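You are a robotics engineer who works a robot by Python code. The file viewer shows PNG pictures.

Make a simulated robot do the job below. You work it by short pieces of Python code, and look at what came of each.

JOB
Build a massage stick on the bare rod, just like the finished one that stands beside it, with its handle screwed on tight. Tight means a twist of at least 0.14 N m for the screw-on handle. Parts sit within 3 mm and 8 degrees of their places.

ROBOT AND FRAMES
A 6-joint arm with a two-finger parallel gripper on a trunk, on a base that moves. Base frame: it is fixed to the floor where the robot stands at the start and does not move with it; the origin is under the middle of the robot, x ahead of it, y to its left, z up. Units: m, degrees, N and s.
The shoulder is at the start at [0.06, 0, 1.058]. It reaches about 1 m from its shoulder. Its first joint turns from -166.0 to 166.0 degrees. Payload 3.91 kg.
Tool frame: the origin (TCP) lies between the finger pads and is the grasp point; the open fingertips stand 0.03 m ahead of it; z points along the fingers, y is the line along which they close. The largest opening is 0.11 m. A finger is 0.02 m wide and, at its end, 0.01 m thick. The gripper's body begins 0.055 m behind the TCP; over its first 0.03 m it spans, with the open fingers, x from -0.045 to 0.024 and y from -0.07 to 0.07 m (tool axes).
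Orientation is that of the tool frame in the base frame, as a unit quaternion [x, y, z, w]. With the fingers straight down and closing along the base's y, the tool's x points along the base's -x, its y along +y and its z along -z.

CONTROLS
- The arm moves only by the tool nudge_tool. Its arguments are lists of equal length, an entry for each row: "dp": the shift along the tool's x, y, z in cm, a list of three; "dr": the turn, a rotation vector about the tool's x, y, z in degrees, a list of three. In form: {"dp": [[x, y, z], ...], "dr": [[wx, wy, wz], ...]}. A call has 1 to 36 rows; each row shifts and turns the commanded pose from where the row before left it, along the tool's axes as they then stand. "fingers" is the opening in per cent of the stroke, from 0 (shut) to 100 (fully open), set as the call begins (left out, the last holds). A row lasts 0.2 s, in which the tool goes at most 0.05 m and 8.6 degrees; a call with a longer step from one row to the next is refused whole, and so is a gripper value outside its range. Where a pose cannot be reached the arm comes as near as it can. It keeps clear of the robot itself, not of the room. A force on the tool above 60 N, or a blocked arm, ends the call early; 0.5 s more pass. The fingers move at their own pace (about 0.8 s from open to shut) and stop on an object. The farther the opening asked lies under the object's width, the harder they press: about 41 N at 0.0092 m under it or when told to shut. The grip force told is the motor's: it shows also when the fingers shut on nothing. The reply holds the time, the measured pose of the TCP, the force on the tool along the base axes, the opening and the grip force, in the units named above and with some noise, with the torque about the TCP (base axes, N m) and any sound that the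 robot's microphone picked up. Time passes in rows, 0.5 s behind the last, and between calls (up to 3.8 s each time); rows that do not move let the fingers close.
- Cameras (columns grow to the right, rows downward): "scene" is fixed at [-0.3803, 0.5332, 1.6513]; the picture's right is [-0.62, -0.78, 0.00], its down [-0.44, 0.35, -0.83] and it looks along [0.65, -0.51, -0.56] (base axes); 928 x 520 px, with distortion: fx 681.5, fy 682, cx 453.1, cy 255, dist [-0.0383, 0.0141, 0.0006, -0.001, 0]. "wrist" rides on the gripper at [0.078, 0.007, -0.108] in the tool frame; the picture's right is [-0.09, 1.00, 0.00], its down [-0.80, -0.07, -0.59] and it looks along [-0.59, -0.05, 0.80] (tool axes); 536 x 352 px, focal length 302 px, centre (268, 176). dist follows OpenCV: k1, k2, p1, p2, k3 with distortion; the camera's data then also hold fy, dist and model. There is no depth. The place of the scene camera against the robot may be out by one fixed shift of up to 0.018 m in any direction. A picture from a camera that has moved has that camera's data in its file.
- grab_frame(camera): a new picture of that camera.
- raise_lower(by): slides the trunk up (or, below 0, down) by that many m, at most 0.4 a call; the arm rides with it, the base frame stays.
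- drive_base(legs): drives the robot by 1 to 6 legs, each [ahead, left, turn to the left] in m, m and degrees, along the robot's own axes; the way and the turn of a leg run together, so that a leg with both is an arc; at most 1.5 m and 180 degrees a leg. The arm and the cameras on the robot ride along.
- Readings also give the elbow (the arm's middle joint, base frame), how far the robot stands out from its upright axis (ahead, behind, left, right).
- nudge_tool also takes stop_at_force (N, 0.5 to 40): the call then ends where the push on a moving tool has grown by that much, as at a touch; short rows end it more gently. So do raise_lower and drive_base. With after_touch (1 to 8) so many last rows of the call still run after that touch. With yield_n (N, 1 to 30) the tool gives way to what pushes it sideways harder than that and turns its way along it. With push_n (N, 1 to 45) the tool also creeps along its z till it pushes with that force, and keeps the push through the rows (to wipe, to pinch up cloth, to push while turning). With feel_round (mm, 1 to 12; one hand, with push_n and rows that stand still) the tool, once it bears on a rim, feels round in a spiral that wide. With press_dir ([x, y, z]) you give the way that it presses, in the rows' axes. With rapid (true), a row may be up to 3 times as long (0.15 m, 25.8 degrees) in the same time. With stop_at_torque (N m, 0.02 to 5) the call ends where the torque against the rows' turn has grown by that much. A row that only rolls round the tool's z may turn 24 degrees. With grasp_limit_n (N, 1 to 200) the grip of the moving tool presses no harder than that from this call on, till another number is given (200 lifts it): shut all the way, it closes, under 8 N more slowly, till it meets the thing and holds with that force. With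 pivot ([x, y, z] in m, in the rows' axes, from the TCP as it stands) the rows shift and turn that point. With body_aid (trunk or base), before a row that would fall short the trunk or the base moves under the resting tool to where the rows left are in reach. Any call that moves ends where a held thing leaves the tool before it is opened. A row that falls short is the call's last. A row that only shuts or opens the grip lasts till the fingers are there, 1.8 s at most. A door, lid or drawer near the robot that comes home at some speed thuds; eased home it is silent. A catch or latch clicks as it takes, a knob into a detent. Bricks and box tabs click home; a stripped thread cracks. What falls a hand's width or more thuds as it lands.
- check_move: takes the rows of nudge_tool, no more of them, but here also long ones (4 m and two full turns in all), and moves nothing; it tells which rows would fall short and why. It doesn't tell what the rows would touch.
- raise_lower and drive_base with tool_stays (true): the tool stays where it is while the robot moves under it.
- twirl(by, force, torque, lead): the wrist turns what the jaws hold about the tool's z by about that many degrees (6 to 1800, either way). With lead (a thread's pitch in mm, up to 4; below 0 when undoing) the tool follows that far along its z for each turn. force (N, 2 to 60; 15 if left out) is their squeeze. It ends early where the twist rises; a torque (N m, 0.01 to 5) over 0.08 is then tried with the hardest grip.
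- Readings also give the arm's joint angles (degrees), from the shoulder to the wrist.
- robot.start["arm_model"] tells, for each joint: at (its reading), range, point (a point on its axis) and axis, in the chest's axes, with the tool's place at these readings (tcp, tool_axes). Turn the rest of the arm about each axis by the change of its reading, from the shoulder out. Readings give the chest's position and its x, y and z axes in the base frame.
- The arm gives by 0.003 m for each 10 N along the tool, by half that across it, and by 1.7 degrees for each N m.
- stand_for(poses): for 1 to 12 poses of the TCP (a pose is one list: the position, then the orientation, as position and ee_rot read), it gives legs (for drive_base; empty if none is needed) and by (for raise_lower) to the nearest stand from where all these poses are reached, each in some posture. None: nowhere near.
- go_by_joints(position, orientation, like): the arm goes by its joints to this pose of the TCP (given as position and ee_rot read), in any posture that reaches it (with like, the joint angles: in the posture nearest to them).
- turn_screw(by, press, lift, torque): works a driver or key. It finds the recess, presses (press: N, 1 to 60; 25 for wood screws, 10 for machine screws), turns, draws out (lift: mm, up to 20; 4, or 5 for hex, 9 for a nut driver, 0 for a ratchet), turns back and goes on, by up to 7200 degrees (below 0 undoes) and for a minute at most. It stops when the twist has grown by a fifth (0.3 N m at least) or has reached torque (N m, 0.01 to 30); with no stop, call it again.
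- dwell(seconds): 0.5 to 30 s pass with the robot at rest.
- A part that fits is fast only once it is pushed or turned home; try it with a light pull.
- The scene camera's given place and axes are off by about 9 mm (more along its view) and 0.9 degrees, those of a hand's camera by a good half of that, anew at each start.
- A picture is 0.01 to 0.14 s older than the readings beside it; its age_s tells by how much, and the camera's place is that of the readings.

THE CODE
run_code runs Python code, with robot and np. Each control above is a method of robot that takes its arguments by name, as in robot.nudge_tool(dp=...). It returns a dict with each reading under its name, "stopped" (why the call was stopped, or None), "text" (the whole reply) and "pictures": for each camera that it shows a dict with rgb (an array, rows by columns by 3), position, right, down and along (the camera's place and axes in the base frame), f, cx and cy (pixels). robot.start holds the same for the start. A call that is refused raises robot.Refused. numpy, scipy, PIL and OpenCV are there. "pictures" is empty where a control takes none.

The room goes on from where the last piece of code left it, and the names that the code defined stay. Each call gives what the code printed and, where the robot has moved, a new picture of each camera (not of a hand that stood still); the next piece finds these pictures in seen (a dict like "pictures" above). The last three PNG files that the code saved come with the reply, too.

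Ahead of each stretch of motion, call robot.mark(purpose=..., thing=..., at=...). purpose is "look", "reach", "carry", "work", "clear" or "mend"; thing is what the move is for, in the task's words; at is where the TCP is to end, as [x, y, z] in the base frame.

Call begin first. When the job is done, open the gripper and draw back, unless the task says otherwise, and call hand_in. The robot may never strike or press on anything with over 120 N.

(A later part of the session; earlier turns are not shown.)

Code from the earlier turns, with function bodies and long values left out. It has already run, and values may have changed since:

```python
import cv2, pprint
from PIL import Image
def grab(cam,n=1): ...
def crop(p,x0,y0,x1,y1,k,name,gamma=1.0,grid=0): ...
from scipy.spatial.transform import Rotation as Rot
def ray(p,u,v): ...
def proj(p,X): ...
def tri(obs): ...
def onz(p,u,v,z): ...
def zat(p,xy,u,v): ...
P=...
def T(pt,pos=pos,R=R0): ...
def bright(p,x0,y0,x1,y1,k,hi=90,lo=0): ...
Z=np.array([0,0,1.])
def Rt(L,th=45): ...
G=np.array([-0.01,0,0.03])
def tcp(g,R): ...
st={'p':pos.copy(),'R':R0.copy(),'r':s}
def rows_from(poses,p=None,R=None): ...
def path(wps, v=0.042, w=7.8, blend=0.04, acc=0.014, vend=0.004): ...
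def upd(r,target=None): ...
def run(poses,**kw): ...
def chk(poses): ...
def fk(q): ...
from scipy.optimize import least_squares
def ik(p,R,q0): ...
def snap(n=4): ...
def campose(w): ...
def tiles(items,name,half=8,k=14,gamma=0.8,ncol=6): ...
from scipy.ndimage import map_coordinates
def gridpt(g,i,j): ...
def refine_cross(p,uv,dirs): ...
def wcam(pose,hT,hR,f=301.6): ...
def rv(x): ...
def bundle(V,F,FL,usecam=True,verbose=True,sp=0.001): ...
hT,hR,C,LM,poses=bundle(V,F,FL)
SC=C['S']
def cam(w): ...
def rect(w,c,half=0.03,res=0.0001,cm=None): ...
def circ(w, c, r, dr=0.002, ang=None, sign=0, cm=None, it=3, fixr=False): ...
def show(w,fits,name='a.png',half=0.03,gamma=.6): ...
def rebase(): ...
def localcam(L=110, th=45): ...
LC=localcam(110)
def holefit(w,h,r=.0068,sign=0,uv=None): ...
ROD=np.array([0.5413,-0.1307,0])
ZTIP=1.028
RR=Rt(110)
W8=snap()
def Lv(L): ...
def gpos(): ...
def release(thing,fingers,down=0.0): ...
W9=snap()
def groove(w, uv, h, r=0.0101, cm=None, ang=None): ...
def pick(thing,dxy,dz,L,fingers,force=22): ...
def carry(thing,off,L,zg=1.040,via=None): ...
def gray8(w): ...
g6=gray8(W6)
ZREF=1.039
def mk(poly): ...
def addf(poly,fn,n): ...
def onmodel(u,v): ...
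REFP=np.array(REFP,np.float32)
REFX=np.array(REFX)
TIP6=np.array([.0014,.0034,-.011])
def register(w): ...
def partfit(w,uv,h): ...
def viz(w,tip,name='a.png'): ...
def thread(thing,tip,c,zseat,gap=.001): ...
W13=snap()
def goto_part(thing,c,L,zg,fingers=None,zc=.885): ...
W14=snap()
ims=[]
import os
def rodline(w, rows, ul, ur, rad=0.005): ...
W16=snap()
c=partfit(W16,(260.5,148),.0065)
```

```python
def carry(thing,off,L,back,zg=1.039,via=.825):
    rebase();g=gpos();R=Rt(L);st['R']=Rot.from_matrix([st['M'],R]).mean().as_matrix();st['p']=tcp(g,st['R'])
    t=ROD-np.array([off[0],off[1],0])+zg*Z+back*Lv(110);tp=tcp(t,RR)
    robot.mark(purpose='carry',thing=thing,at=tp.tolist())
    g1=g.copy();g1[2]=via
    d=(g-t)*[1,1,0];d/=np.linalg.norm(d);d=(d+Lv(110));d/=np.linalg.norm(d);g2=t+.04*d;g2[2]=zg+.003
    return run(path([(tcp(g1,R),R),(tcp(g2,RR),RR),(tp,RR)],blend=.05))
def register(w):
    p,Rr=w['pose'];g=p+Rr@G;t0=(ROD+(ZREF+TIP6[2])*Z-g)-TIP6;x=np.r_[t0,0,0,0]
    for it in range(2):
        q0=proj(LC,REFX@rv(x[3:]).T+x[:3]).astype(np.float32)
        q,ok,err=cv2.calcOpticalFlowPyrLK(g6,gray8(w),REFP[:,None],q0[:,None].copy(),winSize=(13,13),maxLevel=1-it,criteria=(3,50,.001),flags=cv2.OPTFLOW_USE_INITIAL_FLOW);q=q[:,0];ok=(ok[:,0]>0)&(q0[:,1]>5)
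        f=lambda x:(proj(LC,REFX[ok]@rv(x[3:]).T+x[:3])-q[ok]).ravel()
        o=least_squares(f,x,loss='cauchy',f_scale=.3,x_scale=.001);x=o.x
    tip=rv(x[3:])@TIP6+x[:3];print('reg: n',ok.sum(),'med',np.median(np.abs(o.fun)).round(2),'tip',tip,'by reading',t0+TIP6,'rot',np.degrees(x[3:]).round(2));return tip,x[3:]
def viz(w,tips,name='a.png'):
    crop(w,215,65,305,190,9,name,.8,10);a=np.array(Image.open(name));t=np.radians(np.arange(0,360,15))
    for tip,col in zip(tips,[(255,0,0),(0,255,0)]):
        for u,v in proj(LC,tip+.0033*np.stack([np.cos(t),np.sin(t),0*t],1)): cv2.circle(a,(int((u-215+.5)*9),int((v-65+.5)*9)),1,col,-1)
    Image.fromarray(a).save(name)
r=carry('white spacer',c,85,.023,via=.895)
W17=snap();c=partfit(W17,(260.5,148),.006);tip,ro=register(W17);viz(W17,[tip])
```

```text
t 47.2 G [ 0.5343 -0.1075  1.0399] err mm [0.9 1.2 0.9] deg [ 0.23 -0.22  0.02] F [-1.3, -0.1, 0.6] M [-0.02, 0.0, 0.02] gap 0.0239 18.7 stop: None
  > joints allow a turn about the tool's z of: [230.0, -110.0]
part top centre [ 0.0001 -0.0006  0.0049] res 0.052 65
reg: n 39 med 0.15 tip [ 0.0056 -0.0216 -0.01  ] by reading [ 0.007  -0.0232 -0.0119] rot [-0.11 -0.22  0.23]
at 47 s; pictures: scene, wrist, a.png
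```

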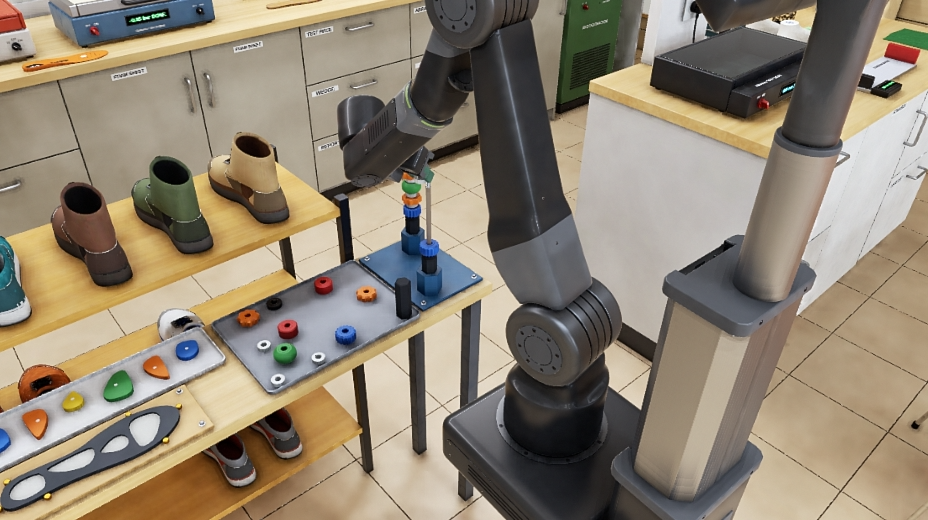

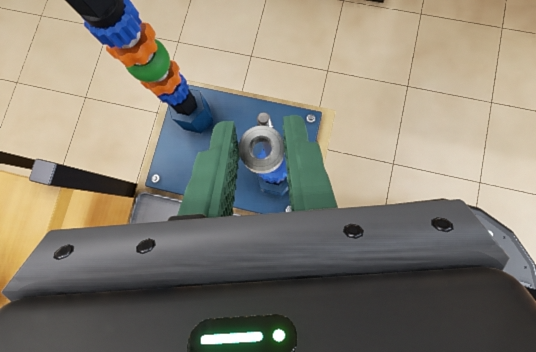

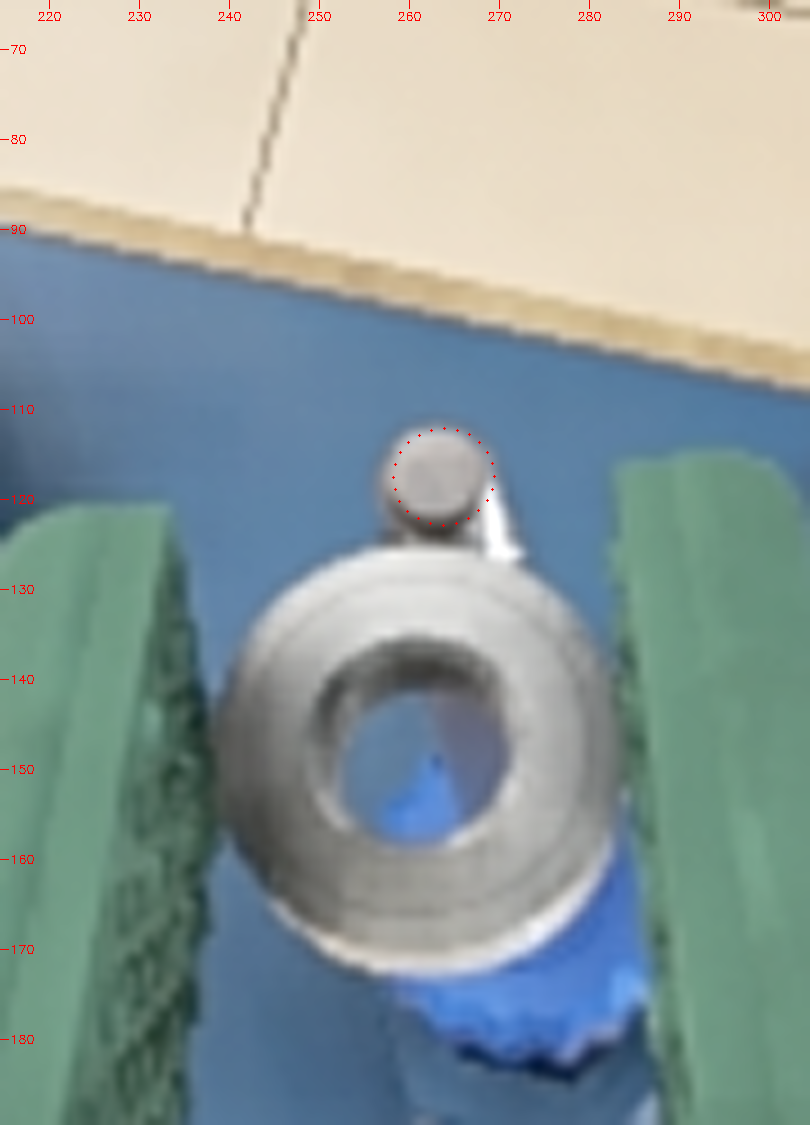

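```python
def thread(thing,tip,c,zseat,gap=.001,below=.0025):
    rebase();st['R']=Rot.from_matrix([st['M'],RR]).mean().as_matrix()
    zg=ZREF+TIP6[2]-tip[2];zg=(zg+(st['m']+st['M']@G)[2])/2
    d=np.array([tip[0]-c[0],tip[1]-c[1],0]);p0=st['p']+d;D=zg-(zseat+gap);print('zg',zg,'shift',d,'descent',D)
    robot.mark(purpose='carry',thing=thing,at=(p0-D*Z).tolist())
    n=int(np.ceil(np.linalg.norm(d)/.005));cl=zg-ZTIP-below
    ps=[(st['p']+d*(i+1)/n-Z*min(.002,max(cl-.005,0))*(i+1)/n,RR) for i in range(n)]
    zs=[z for z in(.004,.008,.013,.018,.023) if z<D-.001]
    ps+=[(p0-z*Z,RR) for z in zs]
    if D<.03: ps+=[(p0-D*Z,RR)]
    r=run(ps,stop_at_force=7)
    if r['stopped'] or D<.03: return r
    return run(path([(p0-D*Z,RR)],v=.028,acc=.009,vend=.003))
tip=onz(LC,263.1,117.5,-.011);c=np.array([.0001,-.0004,.0055])
r=thread('white spacer',tip,c,.884)
W18=snap();crop(W18,170,40,350,215,4,'a.png',0.9,10)
```

```text
zg 1.039440715702587 shift [ 0.0061 -0.0214  0.    ] descent 0.15444071570258688
t 49.8 G [ 0.5391 -0.1293  1.0171] err mm [-1.3 -0.4  0.2] deg [ 0.21 -0.13 -0.19] F [0.8, 0.4, 0.4] M [0.03, -0.03, 0.03] gap 0.0239 19.3 stop: None
  > joints allow a turn about the tool's z of: [230.0, -110.0]
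t 51.8 G [ 0.5402 -0.1301  0.8866] err mm [-0.2 -1.   1. ] deg [-0.11 -0.22 -0.27] F [0.8, -0.3, 6.1] M [-0.11, -0.06, 0.03] gap 0.0239 19.3 stop: None
  > joints allow a turn about the tool's z of: [200.0, -140.0]
at 52 s; pictures: scene, wrist, a.png
```

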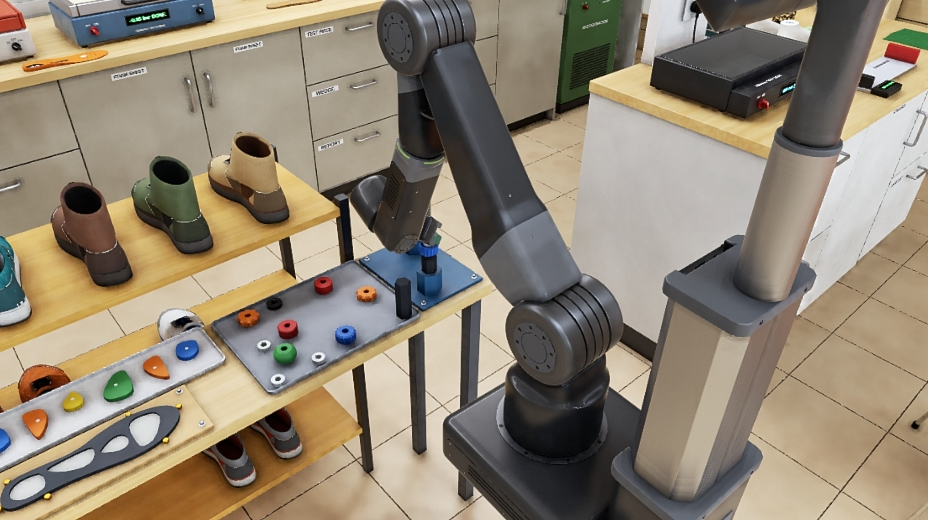

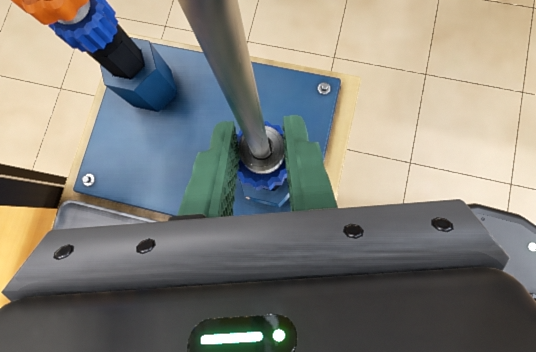

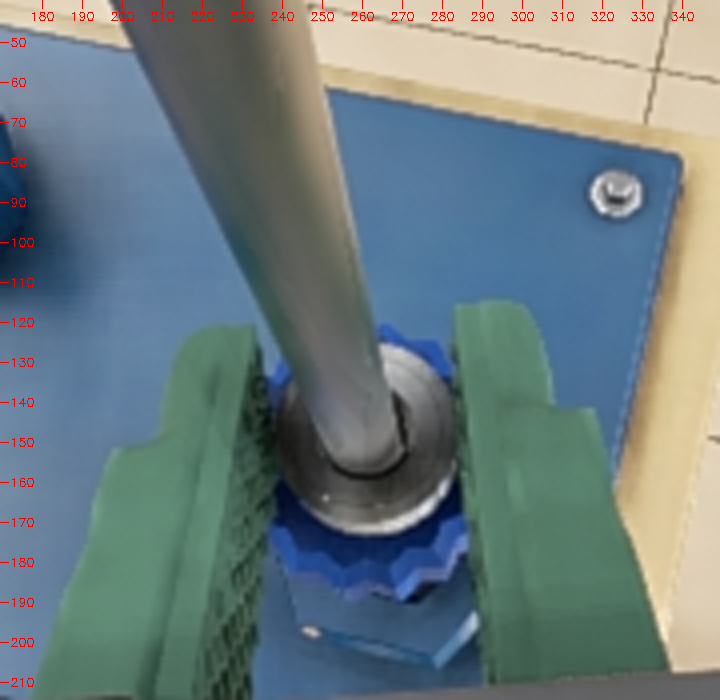

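```python
r=release('white spacer',49)
W19=snap()
def lobes(w,uv,z,n,name='a.png',rr=(.015,.024)):
    cm=cam(w);c=groove(w,uv,z,cm=cm);print('groove',c);c=c[0]
    a=np.radians(np.arange(0,360,2));rs=np.linspace(*rr,46);im=w['mean'];sat=(im.max(2)-im.min(2))/(im.max(2)+1)
    prof=[]
    for t in a:
        q=proj(cm,c+rs[:,None]*np.array([np.cos(t),np.sin(t),0]));prof.append(rs[0]+(rs[1]-rs[0])*(map_coordinates(sat,[q[:,1],q[:,0]],order=1)>.4).sum())
    prof=np.array(prof);z_=(prof*np.exp(1j*n*a)).mean();ph=np.degrees(np.angle(z_))/n
    print('lobe phase',ph%(360/n),'r',prof.min(),prof.max());show(w,[(c,.0101)],name,gamma=.8);return c,ph
lobes(W16,(104,146),.7775,8)
```

```text
t 53.0 G [ 0.5403 -0.1302  0.8863] err mm [-0.1 -1.1  0.7] deg [-0.14 -0.19 -0.18] F [1.0, 0.9, -0.1] M [0.04, 0.03, -0.01] gap 0.0541 0.0 stop: None
  > mean force: [0.28, -0.46, 0.81]
  > joints allow a turn about the tool's z of: [200.0, -140.0]
groove (array([ 0.602 , -0.0117,  0.7775]), np.float64(0.01005829773905603), 4.5393757792242494e-05, 72)
lobe phase 40.16800707662105 r 0.016200000000000003 0.024200000000000024
at 53 s; pictures: scene, wrist, a.png
```

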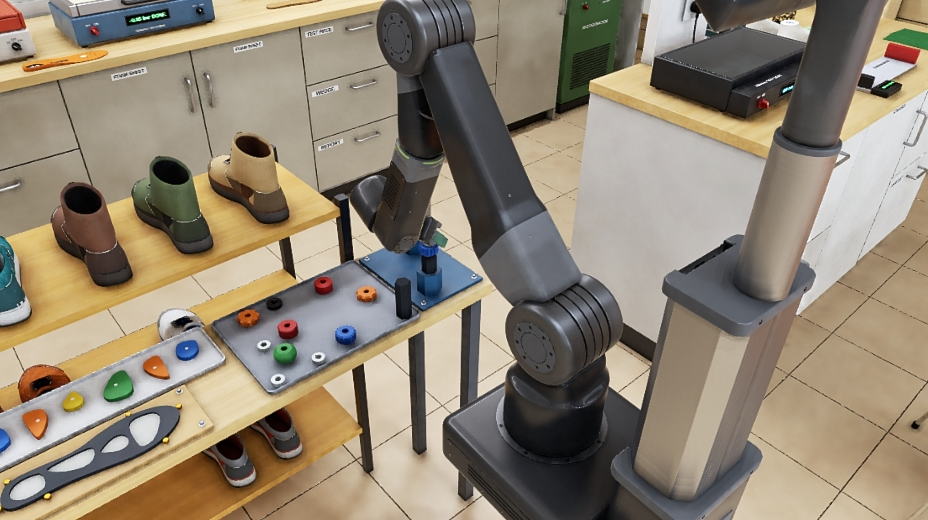

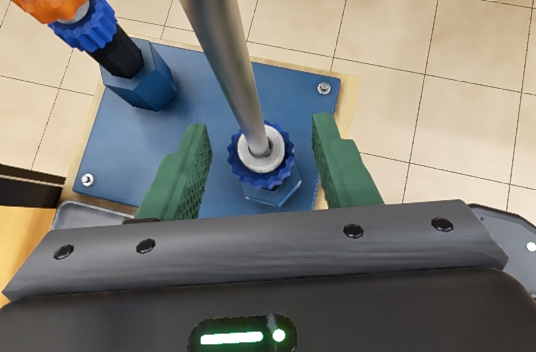

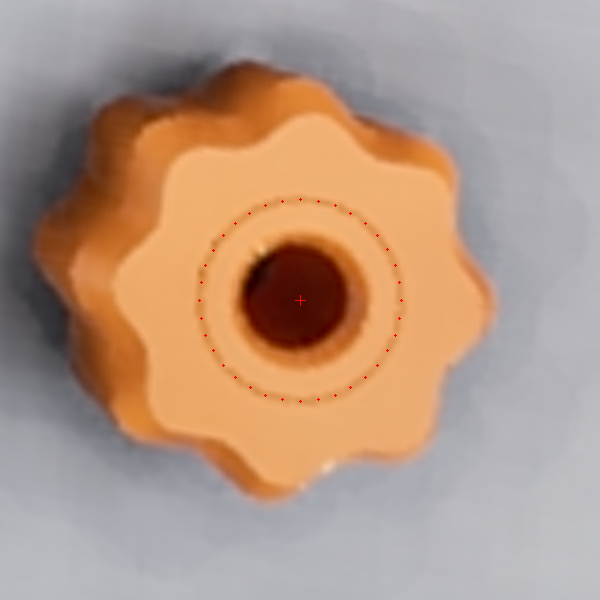

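```python
r=goto_part('orange wheel',(.6032,-.0122),86.5,.797,zc=.875)
W20=snap()
def locate(w,L,ztop,uv=None):
    cm=localcam(L);zg=(gpos()[2]+(st['m']+st['M']@G)[2])/2;h=ztop-zg
    if uv is None:
        best=None
        for dx in(-.003,0,.003):
            for dy in(-.003,0,.003):
                try:g=groove(w,proj(cm,[dx,dy,h])[0],h,cm=cm)
                except Exception: continue
                sc=g[2]+abs(g[1]-.01012)*.3+(72-g[3])*1e-5
                if best is None or sc<best[0]:best=(sc,g)
        g=best[1]
    else: g=groove(w,uv,h,cm=cm)
    c=cm['position']+(g[0]-cm['position'])*.01012/g[1];print('groove',g,'-> top rel G',c,'top z',c[2]+zg)
    a=(255*(rect(w,c,cm=cm)/255)**.8).astype(np.uint8)
    for t in np.radians(np.arange(0,360,10)): cv2.circle(a,(int(round(300+101*np.cos(t))),int(round(300+101*np.sin(t)))),1,(255,0,0),-1)
    Image.fromarray(a).save('a.png');return c,zg
c,zg=locate(W20,86.5,.7765)
```

```text
t 55.3 G [ 0.5999 -0.0138  0.795 ] err mm [-3.2 -1.6 -2. ] deg [ 0.03  0.15 -0.16] F [0.1, 0.4, 0.3] M [-0.03, 0.02, -0.01] gap 0.0541 0.1 stop: None
  > joints allow a turn about the tool's z of: [200.0, -130.0]
groove (array([ 0.0025,  0.0012, -0.0195]), np.float64(0.010263315638122907), 4.783590012828135e-05, 72) -> top rel G [ 0.0023  0.0017 -0.017 ] top z 0.7790133020379797
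at 55 s; pictures: scene, wrist, a.png
```

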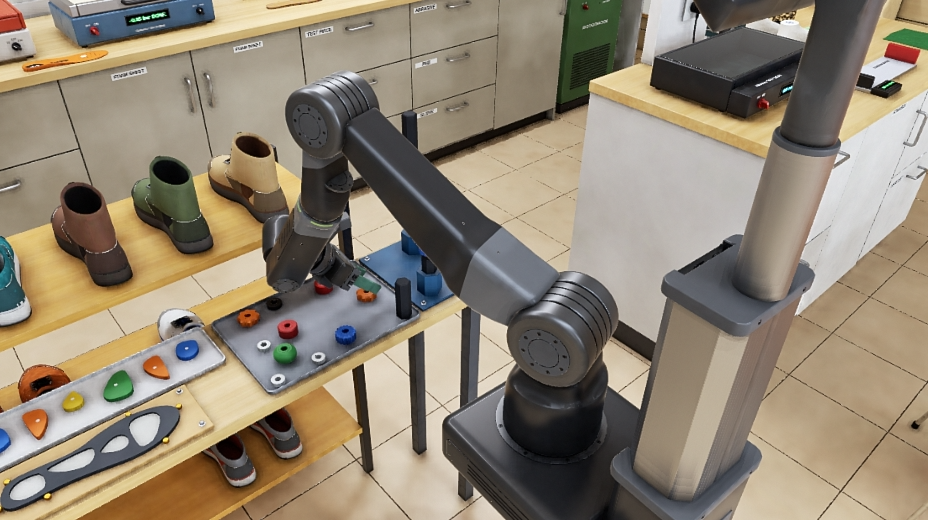

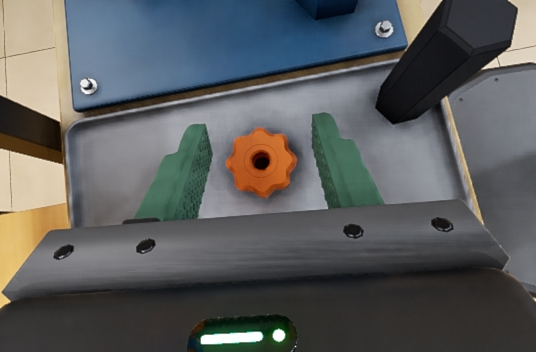

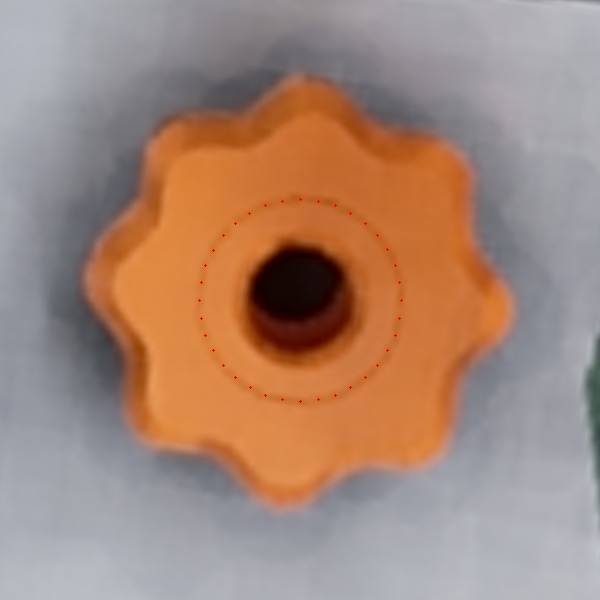

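```python
def held(w,h):
    best=None
    for dx in(-.002,0,.002):
        for dy in(-.002,0,.002):
            try:g=groove(w,proj(LC,[dx,dy,h])[0],h)
            except Exception: continue
            sc=g[2]+abs(g[1]-.01012)*.3+(72-g[3])*1e-5
            if best is None or sc<best[0]:best=(sc,g)
    g=best[1];c=LC['position']+(g[0]-LC['position'])*.01012/g[1];print('held top',c,'res',round(g[2]*1e3,3),g[3]);return c
def tipfit(w,tip):
    f=circ(w,tip,.0034,dr=.0015,cm=LC,ang=range(170,400,6),fixr=True);print('tip seen',f);return f[0]
r=pick('orange wheel',c[:2],-.0295,86.5,49)
W21=snap();c=held(W21,.012);crop(W21,200,90,330,215,4,'b.png',.8,10)
if .036<r['finger_gap']<.045 and np.hypot(*c[:2])<.003:
    r=carry('orange wheel',c,86.5,.032)
    W22=snap();c=held(W22,c[2]);tip0,ro=register(W22);tip=tipfit(W22,tip0);viz(W22,[tip0,tip])
```

```text
t 56.5 G [ 0.6032 -0.0095  0.7641] err mm [ 1.1  2.6 -1.4] deg [ 0.03  0.15 -0.16] F [0.2, 0.1, 0.4] M [0.01, 0.01, -0.01] gap 0.0541 0.1 stop: None
  > joints allow a turn about the tool's z of: [200.0, -140.0]
t 57.6 G [ 0.6031 -0.0099  0.7642] err mm [ 1.   2.3 -1.4] deg [-0.17  0.34  0.29] F [0.4, -0.7, 0.6] M [0.01, 0.0, -0.03] gap 0.0414 19.0 stop: None
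  > mean force: [0.27, 0.15, 0.11]
  > joints allow a turn about the tool's z of: [200.0, -140.0]
held top [ 0.0009 -0.0024  0.013 ] res 0.048 72
t 60.2 G [ 0.5285 -0.0992  1.042 ] err mm [-1.  -1.1  3. ] deg [ 0.2  -0.07 -0.04] F [0.4, -0.7, 0.6] M [0.06, -0.02, 0.01] gap 0.0414 18.7 stop: None
  > joints allow a turn about the tool's z of: [230.0, -110.0]
held top [ 0.0009 -0.0024  0.0133] res 0.049 72
reg: n 37 med 0.12 tip [ 0.0114 -0.0307 -0.0129] by reading [ 0.0128 -0.0315 -0.014 ] rot [-0.33 -0.36  0.27]
tip seen (array([ 0.0121, -0.0303, -0.0129]), np.float64(0.0034), 0.0001214840258444371, 39)
at 60 s; pictures: scene, wrist, b.png, a.png
```

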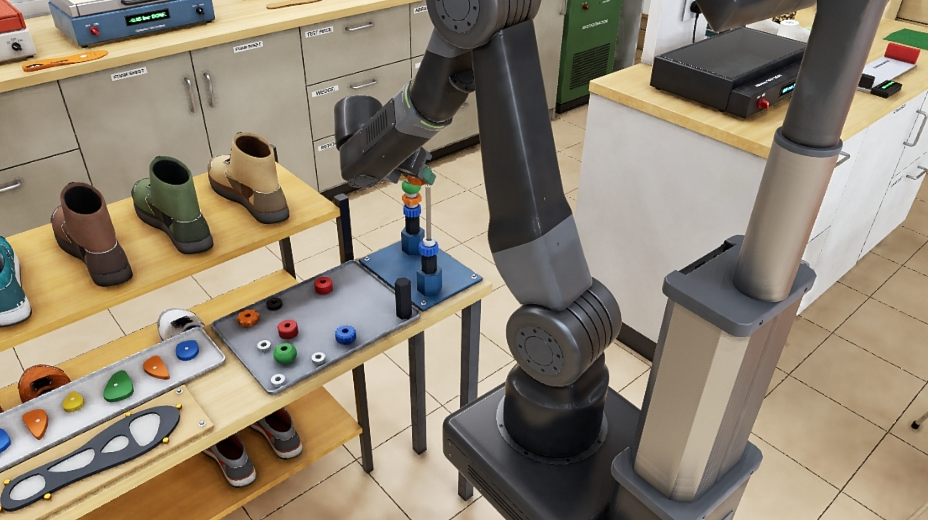

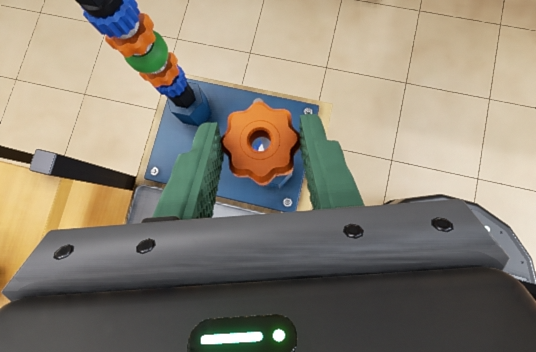

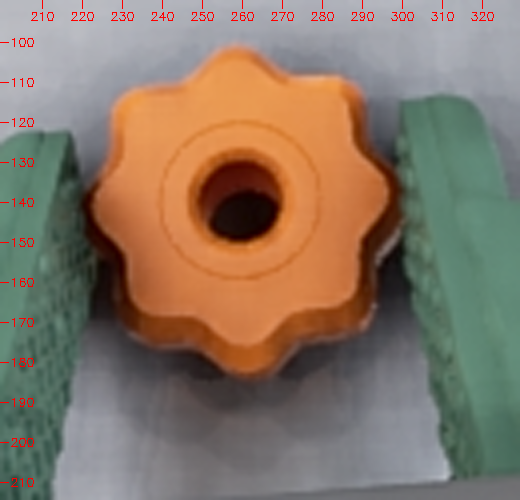

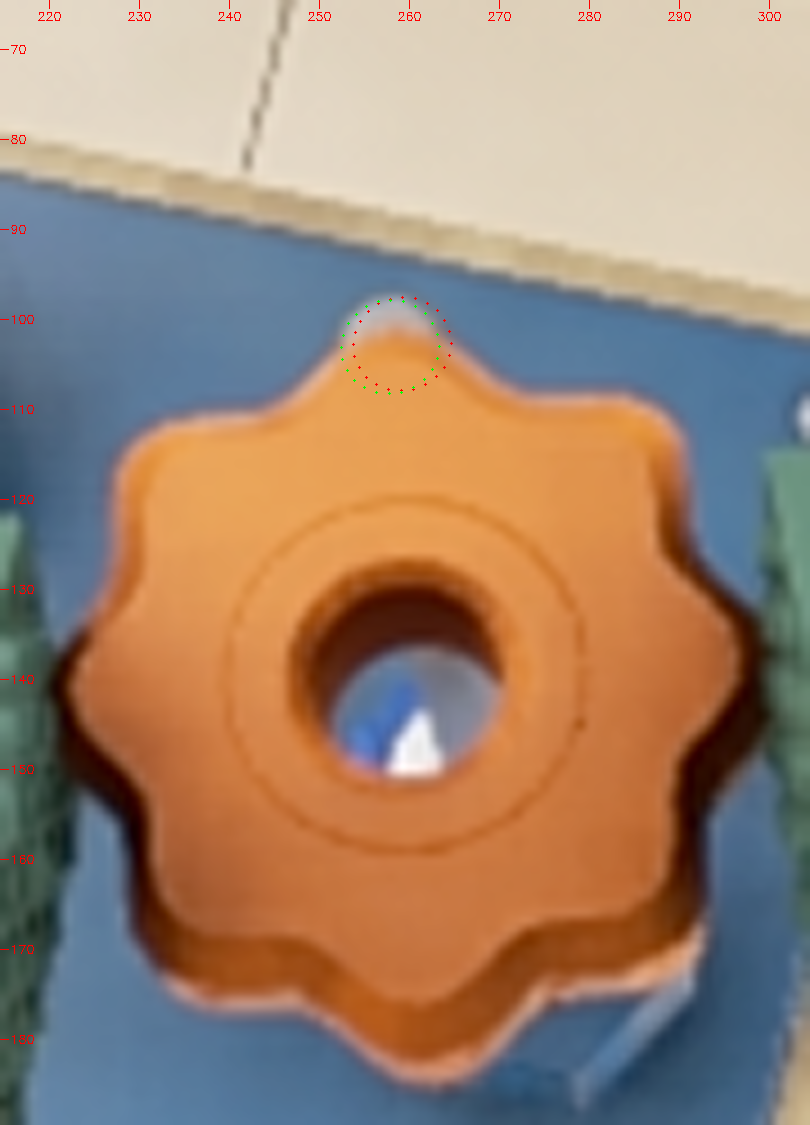

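```python
tip=(tip+np.array([.0119,-.0307,-.0129]))/2
r=thread('orange wheel',tip,c,.893,gap=.0015)
W23=snap();crop(W23,170,40,350,215,4,'a.png',0.9,10)
```

```text
zg 1.041432117980888 shift [ 0.0111 -0.0281  0.    ] descent 0.14693211798088812
t 63.0 G [ 0.5395 -0.1268  1.0189] err mm [-0.   0.5 -0. ] deg [ 0.3  -0.01 -0.15] F [0.7, 0.5, -1.0] M [0.01, 0.0, 0.0] gap 0.0414 19.3 stop: None
  > joints allow a turn about the tool's z of: [230.0, -110.0]
t 65.1 G [ 0.5417 -0.1277  0.8943] err mm [ 2.1 -0.3 -0.8] deg [-0.09 -0.07  0.3 ] F [-1.6, -1.1, 8.6] M [-0.22, 0.05, -0.02] gap 0.0414 19.2 stop: None
  > joints allow a turn about the tool's z of: [200.0, -140.0]
at 65 s; pictures: scene, wrist, a.png
```

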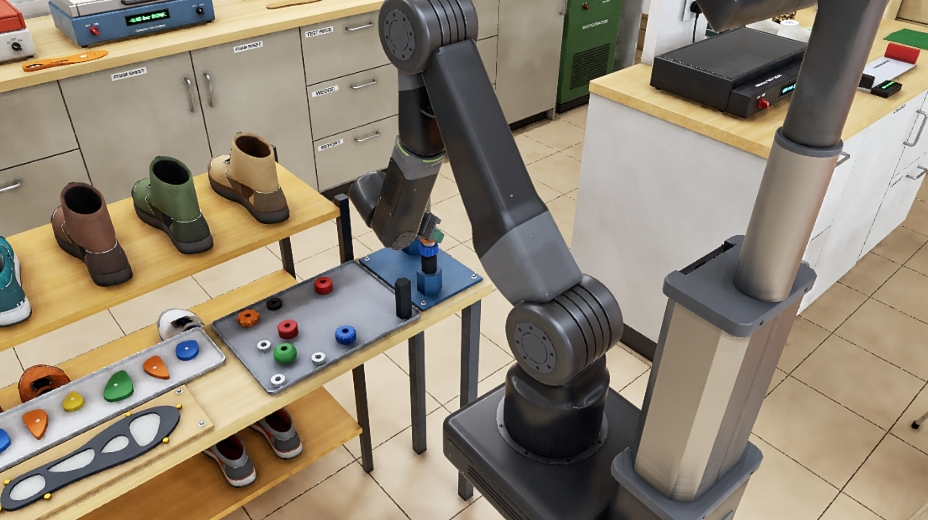

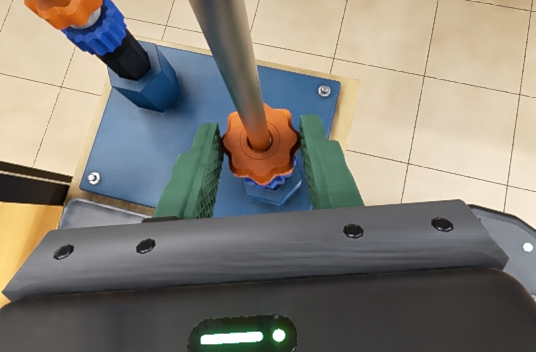

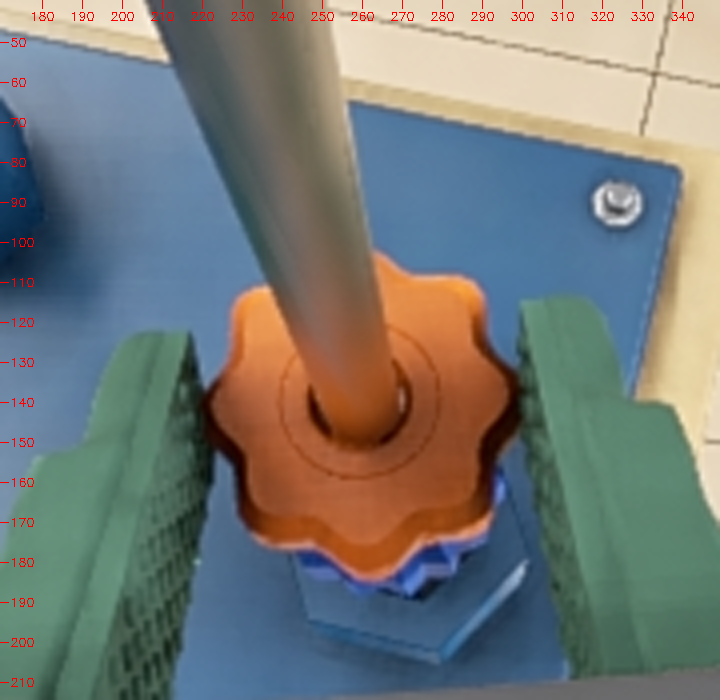

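```python
q=np.array(st['r']['joint angles'])
for L_,g_ in[(130,(.52,0,.88)),(165,(.498,.16,.85)),(165,(.498,.16,.764)),(165,(.492,.245,.764))]:
    q=ik(tcp(g_,Rt(L_)),Rt(L_),q);print(q.round())
r=release('orange wheel',49)
W24=snap();print(groove(W24,(259.5,139.5),.0135,ang=range(0,220,5)))
r=goto_part('white spacer',(.4975,.1605),165,.792,fingers=None)
W25=snap();c,zg=locate(W25,165,.772)
```

```text
[-18.  45.   0. 120. -96.  41. -21.]
[ -29.   49.    0.  122. -129.   39.  -10.]
[ -27.   63.    0.  118. -139.   46.    1.]
[ -41.   63.    0.  112. -120.   43.   -6.]
t 66.7 G [ 0.5422 -0.1276  0.8945] err mm [ 2.7 -0.1 -0.7] deg [-0.31  0.16  0.1 ] F [0.7, -0.5, 0.1] M [-0.02, 0.02, -0.01] gap 0.0544 0.0 stop: None
  > mean force: [-0.3, -0.32, 0.63]
  > joints allow a turn about the tool's z of: [200.0, -140.0]
(array([-0.0004, -0.0024,  0.0135]), np.float64(0.01001811489045901), 5.118110720096162e-05, 44)
t 69.7 G [0.4971 0.1636 0.7916] err mm [-0.4  3.  -0.4] deg [ 0.3  -0.15 -0.18] F [0.6, 0.0, -0.7] M [0.0, -0.01, 0.0] gap 0.0544 0.0 stop: None
  > joints allow a turn about the tool's z of: [170.0, -170.0]
groove (array([ 0.0003, -0.0017, -0.0198]), np.float64(0.010174625015776725), 9.910096693633696e-05, 72) -> top rel G [ 0.     -0.0017 -0.0188] top z 0.7729679688976739
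at 70 s; pictures: scene, wrist, a.png
```

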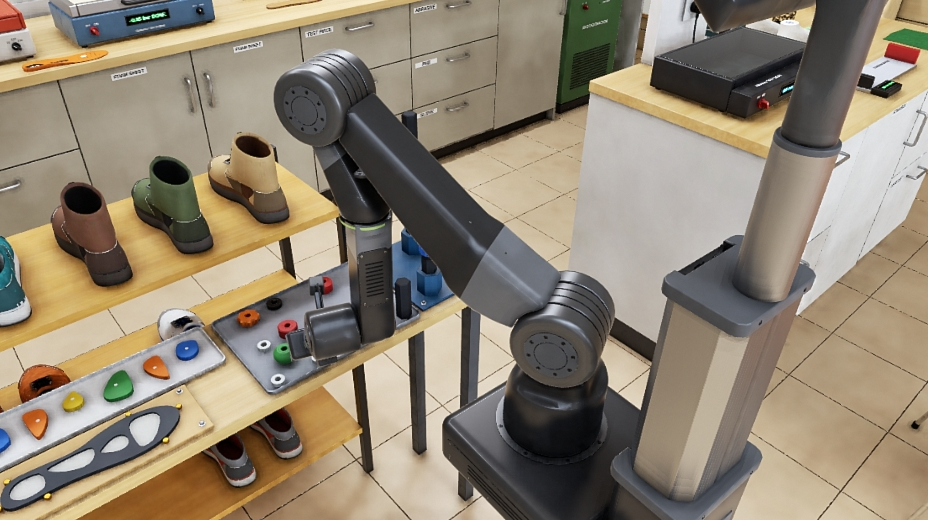

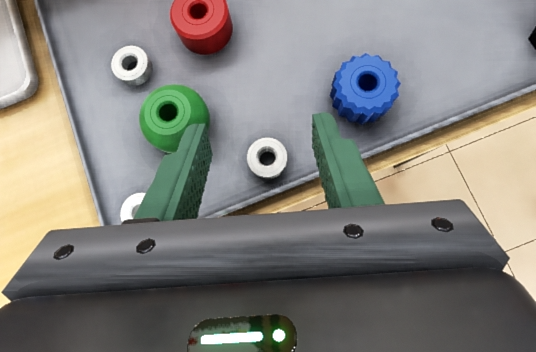

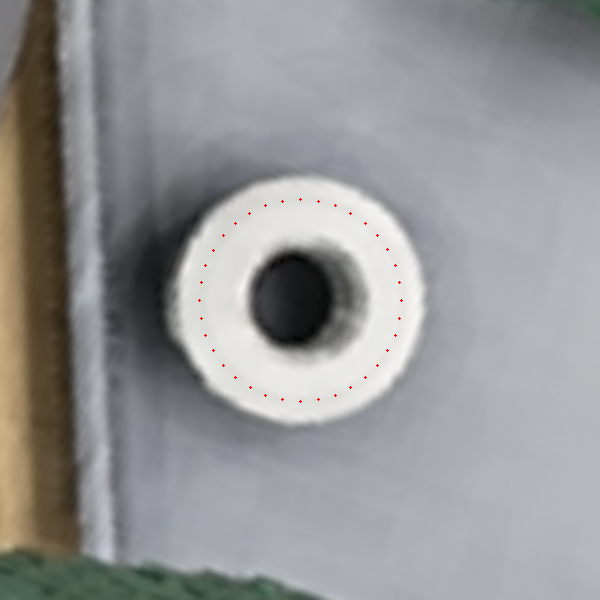

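```python
cm=cam(W25)
for k,uv,z in[('g',(168,111),.793),('w2',(129.5,63),.7725),('b2',(367,80),.784)]:
    g=groove(W25,uv,z,cm=cm);cc=cm['position']+(g[0]-cm['position'])*.01012/g[1];print(k,cc,g[2],tri([(cm,*proj(cm,cc)[0]),(SC,*P[k][:2])]))
r=pick('white spacer',c[:2],-.0262,165,32)
W26=snap();c=held(W26,.007);crop(W26,200,90,330,215,4,'b.png',1,10)
if .022<r['finger_gap']<.026 and np.hypot(*c[:2])<.0035:
    r=carry('white spacer',c,165,.024)
    W27=snap();c2=held(W27,c[2]);tip0,ro=register(W27);tip=tipfit(W27,tip0);viz(W27,[tip0,tip])
```

```text
g [0.5399 0.2082 0.7865] 4.327930587052185e-05 (array([0.5383, 0.2074, 0.7894]), [0.00012201565813896065, 0.00012201565813902764])
w2 [0.5892 0.2268 0.7717] 5.54251753515974e-05 (array([0.5877, 0.226 , 0.774 ]), [0.0001104136608019336, 0.00011041366080195291])
b2 [0.5169 0.0917 0.7829] 4.956620854481425e-05 (array([0.5165, 0.0911, 0.7842]), [0.0011056642366340111, 0.0011056642366339077])
t 70.8 G [0.4956 0.1597 0.7658] err mm [-1.6 -2.5  0.4] deg [0.18 0.02 0.14] F [0.3, 0.0, 0.3] M [-0.02, -0.01, -0.01] gap 0.0352 0.1 stop: None
  > joints allow a turn about the tool's z of: [170.0, -170.0]
t 71.9 G [0.4955 0.1598 0.7662] err mm [-1.6 -2.3  0.8] deg [0.06 0.19 0.21] F [0.4, -0.3, 2.9] M [0.01, -0.04, 0.0] gap 0.0237 19.9 stop: None
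  > mean force: [-0.01, -0.38, 0.32]
  > joints allow a turn about the tool's z of: [170.0, -170.0]
held top [ 0.0003 -0.0008  0.0064] res 0.053 71
t 74.8 G [ 0.5322 -0.1074  1.0406] err mm [-0.7 -0.   1.6] deg [ 0.02 -0.07  0.04] F [0.2, 0.8, -0.8] M [-0.02, 0.0, -0.03] gap 0.0237 19.5 stop: None
  > joints allow a turn about the tool's z of: [230.0, -110.0]
held top [ 0.0004 -0.0013  0.0054] res 0.056 60
reg: n 39 med 0.17 tip [ 0.0076 -0.022  -0.0119] by reading [ 0.0091 -0.0233 -0.0126] rot [-0.   -0.29  0.05]
tip seen (array([ 0.0081, -0.0215, -0.0119]), np.float64(0.0034), 0.00013595651925077954, 39)
at 75 s; pictures: scene, wrist, b.png, a.png
```

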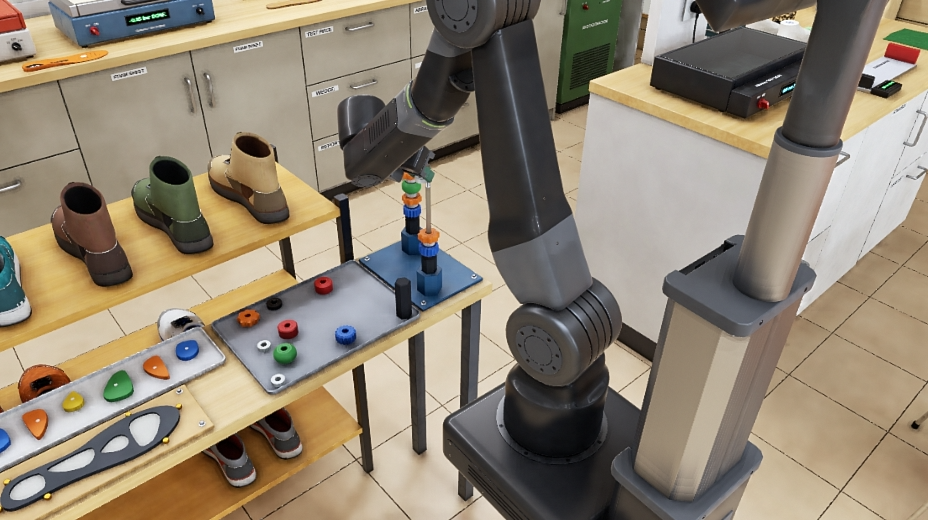

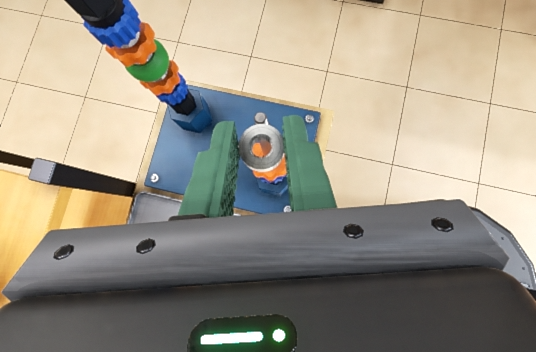

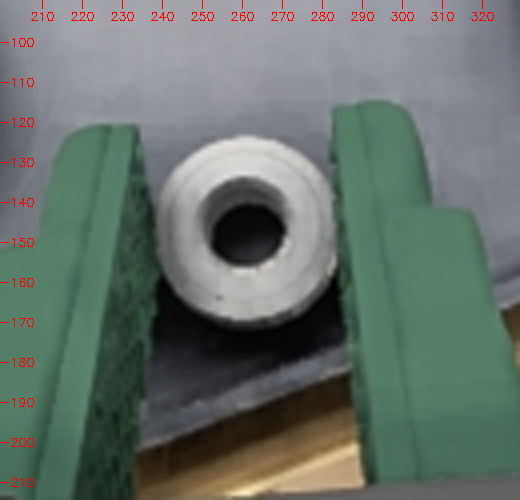

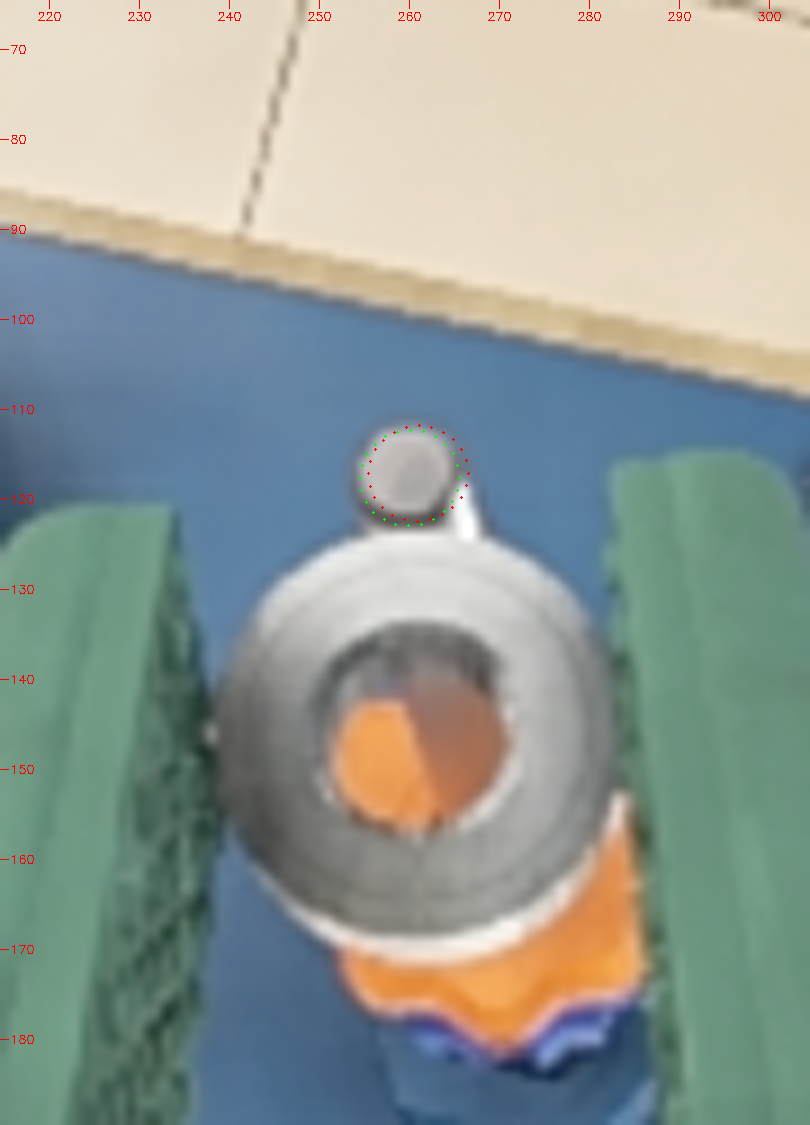

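```python
c=(c+c2)/2;tip[1]-=.0003
r=thread('white spacer',tip,c,.9112,gap=.0018)
W28=snap();crop(W28,170,40,350,215,4,'a.png',0.9,10)
```

```text
zg 1.0402462784701156 shift [ 0.0078 -0.0208  0.    ] descent 0.1272462784701156
t 77.3 G [ 0.5405 -0.1276  1.0174] err mm [ 0.5  0.6 -0.2] deg [ 0.02 -0.07  0.04] F [-0.4, -0.1, -0.6] M [-0.01, -0.04, -0.02] gap 0.0237 19.7 stop: None
  > joints allow a turn about the tool's z of: [230.0, -110.0]
t 79.0 G [ 0.5417 -0.1283  0.9135] err mm [ 1.7 -0.1  0.1] deg [-0.02 -0.05  0.12] F [-0.1, 0.6, 0.4] M [-0.01, 0.02, -0.02] gap 0.0237 19.9 stop: None
  > joints allow a turn about the tool's z of: [210.0, -130.0]
at 79 s; pictures: scene, wrist, a.png
```

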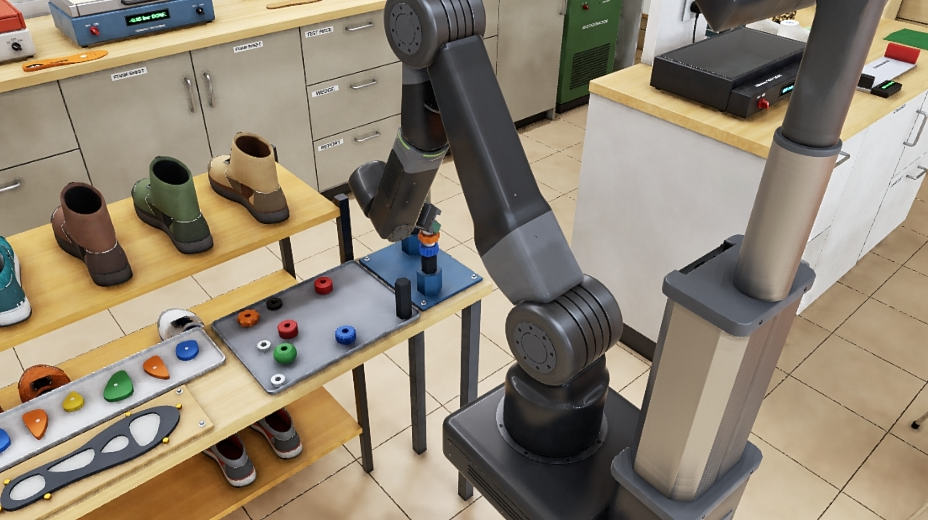

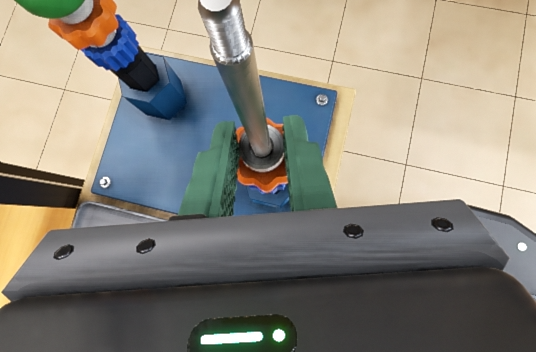

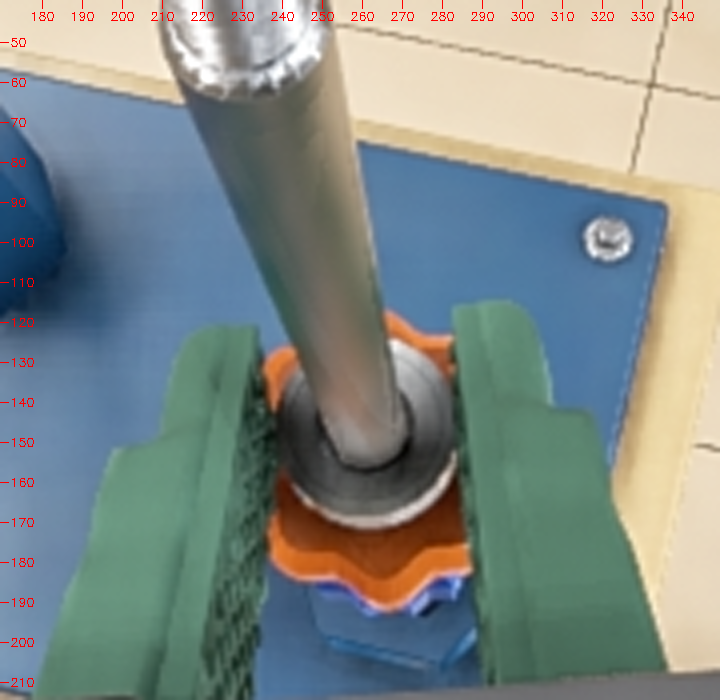

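```python
r=release('white spacer',48)
W29=snap()
r=goto_part('green ball',(.539,.2078),140,.808)
W30=snap();c,zg=locate(W30,140,.788)
```

```text
t 79.8 G [ 0.542  -0.1298  0.9143] err mm [ 2.  -1.6  0.9] deg [-0.02 -0.05  0.12] F [0.1, 0.3, 0.1] M [0.01, 0.01, 0.01] gap 0.0528 0.1 stop: None
  > mean force: [-0.24, 0.31, 0.07]
  > joints allow a turn about the tool's z of: [210.0, -130.0]
t 83.4 G [0.54   0.2086 0.8061] err mm [ 1.1  0.8 -1.9] deg [ 0.09  0.14 -0.14] F [0.1, 0.3, -1.0] M [-0.01, 0.0, -0.01] gap 0.0528 0.1 stop: None
  > joints allow a turn about the tool's z of: [190.0, -140.0]
groove (array([ 0.0002, -0.0004, -0.019 ]), np.float64(0.010175101392696083), 5.4815468653653804e-05, 72) -> top rel G [-0.     -0.0003 -0.0181] top z 0.7889721504087669
at 83 s; pictures: scene, wrist, a.png
```

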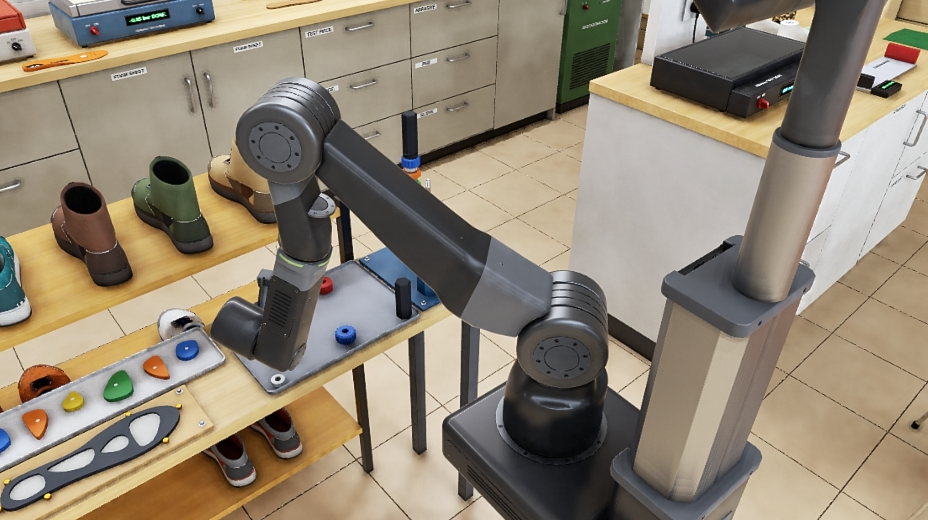

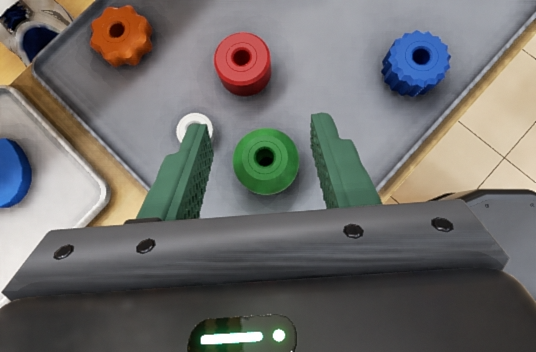

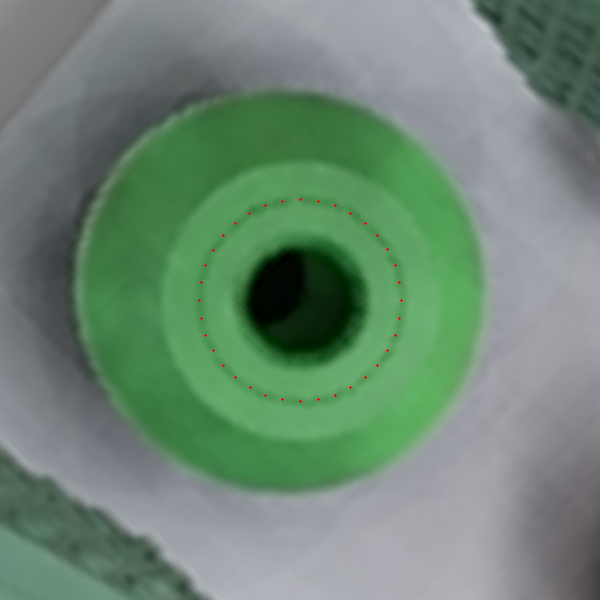

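```python
o2c,o2ph=lobes(W30,(116,29),.778,8,name='c.png')
r=pick('green ball',c[:2],-.0405,140,51)
W31=snap();c=held(W31,.0225);crop(W31,200,80,330,215,4,'b.png',.8,10)
if .038<r['finger_gap']<.046 and np.hypot(*c[:2])<.0035:
    r=carry('green ball',c,140,.038,zg=1.040,via=.83)
    W32=snap();c2=held(W32,c[2]);tip0,ro=register(W32);tip=tipfit(W32,tip0);viz(W32,[tip0,tip])
```

```text
groove (array([0.6816, 0.2173, 0.778 ]), np.float64(0.010024199284737056), 0.0001356143304478176, 61)
lobe phase 25.20701398546832 r 0.016800000000000002 0.024200000000000024
t 85.0 G [0.5364 0.2077 0.7657] err mm [-3.5 -0.6  0.1] deg [ 0.09  0.14 -0.14] F [-0.4, 0.0, 0.3] M [-0.01, -0.01, -0.05] gap 0.0558 0.1 stop: None
  > joints allow a turn about the tool's z of: [190.0, -150.0]
t 86.1 G [0.5385 0.2082 0.7671] err mm [-1.5 -0.1  1.5] deg [ 0.09  0.03 -0.22] F [0.7, -0.1, -0.6] M [0.01, -0.02, -0.01] gap 0.0421 19.3 stop: None
  > mean force: [-0.2, 0.25, 0.19]
  > joints allow a turn about the tool's z of: [190.0, -150.0]
held top [ 0.0003 -0.0007  0.0216] res 0.039 72
t 90.1 G [ 0.5295 -0.0944  1.0394] err mm [ 1.2 -0.1 -0.7] deg [-0.1  -0.43  0.09] F [0.7, 0.4, 0.3] M [0.01, -0.01, -0.02] gap 0.0422 19.0 stop: None
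  > joints allow a turn about the tool's z of: [230.0, -110.0]
held top [ 0.0002 -0.0005  0.0221] res 0.042 72
reg: n 35 med 0.19 tip [ 0.0116 -0.0362 -0.0106] by reading [ 0.0118 -0.0363 -0.0114] rot [0.13 0.08 0.04]
tip seen (array([ 0.0124, -0.0367, -0.0106]), np.float64(0.0034), 0.00043099069143673124, 39)
at 90 s; pictures: scene, wrist, c.png, b.png, a.png
```

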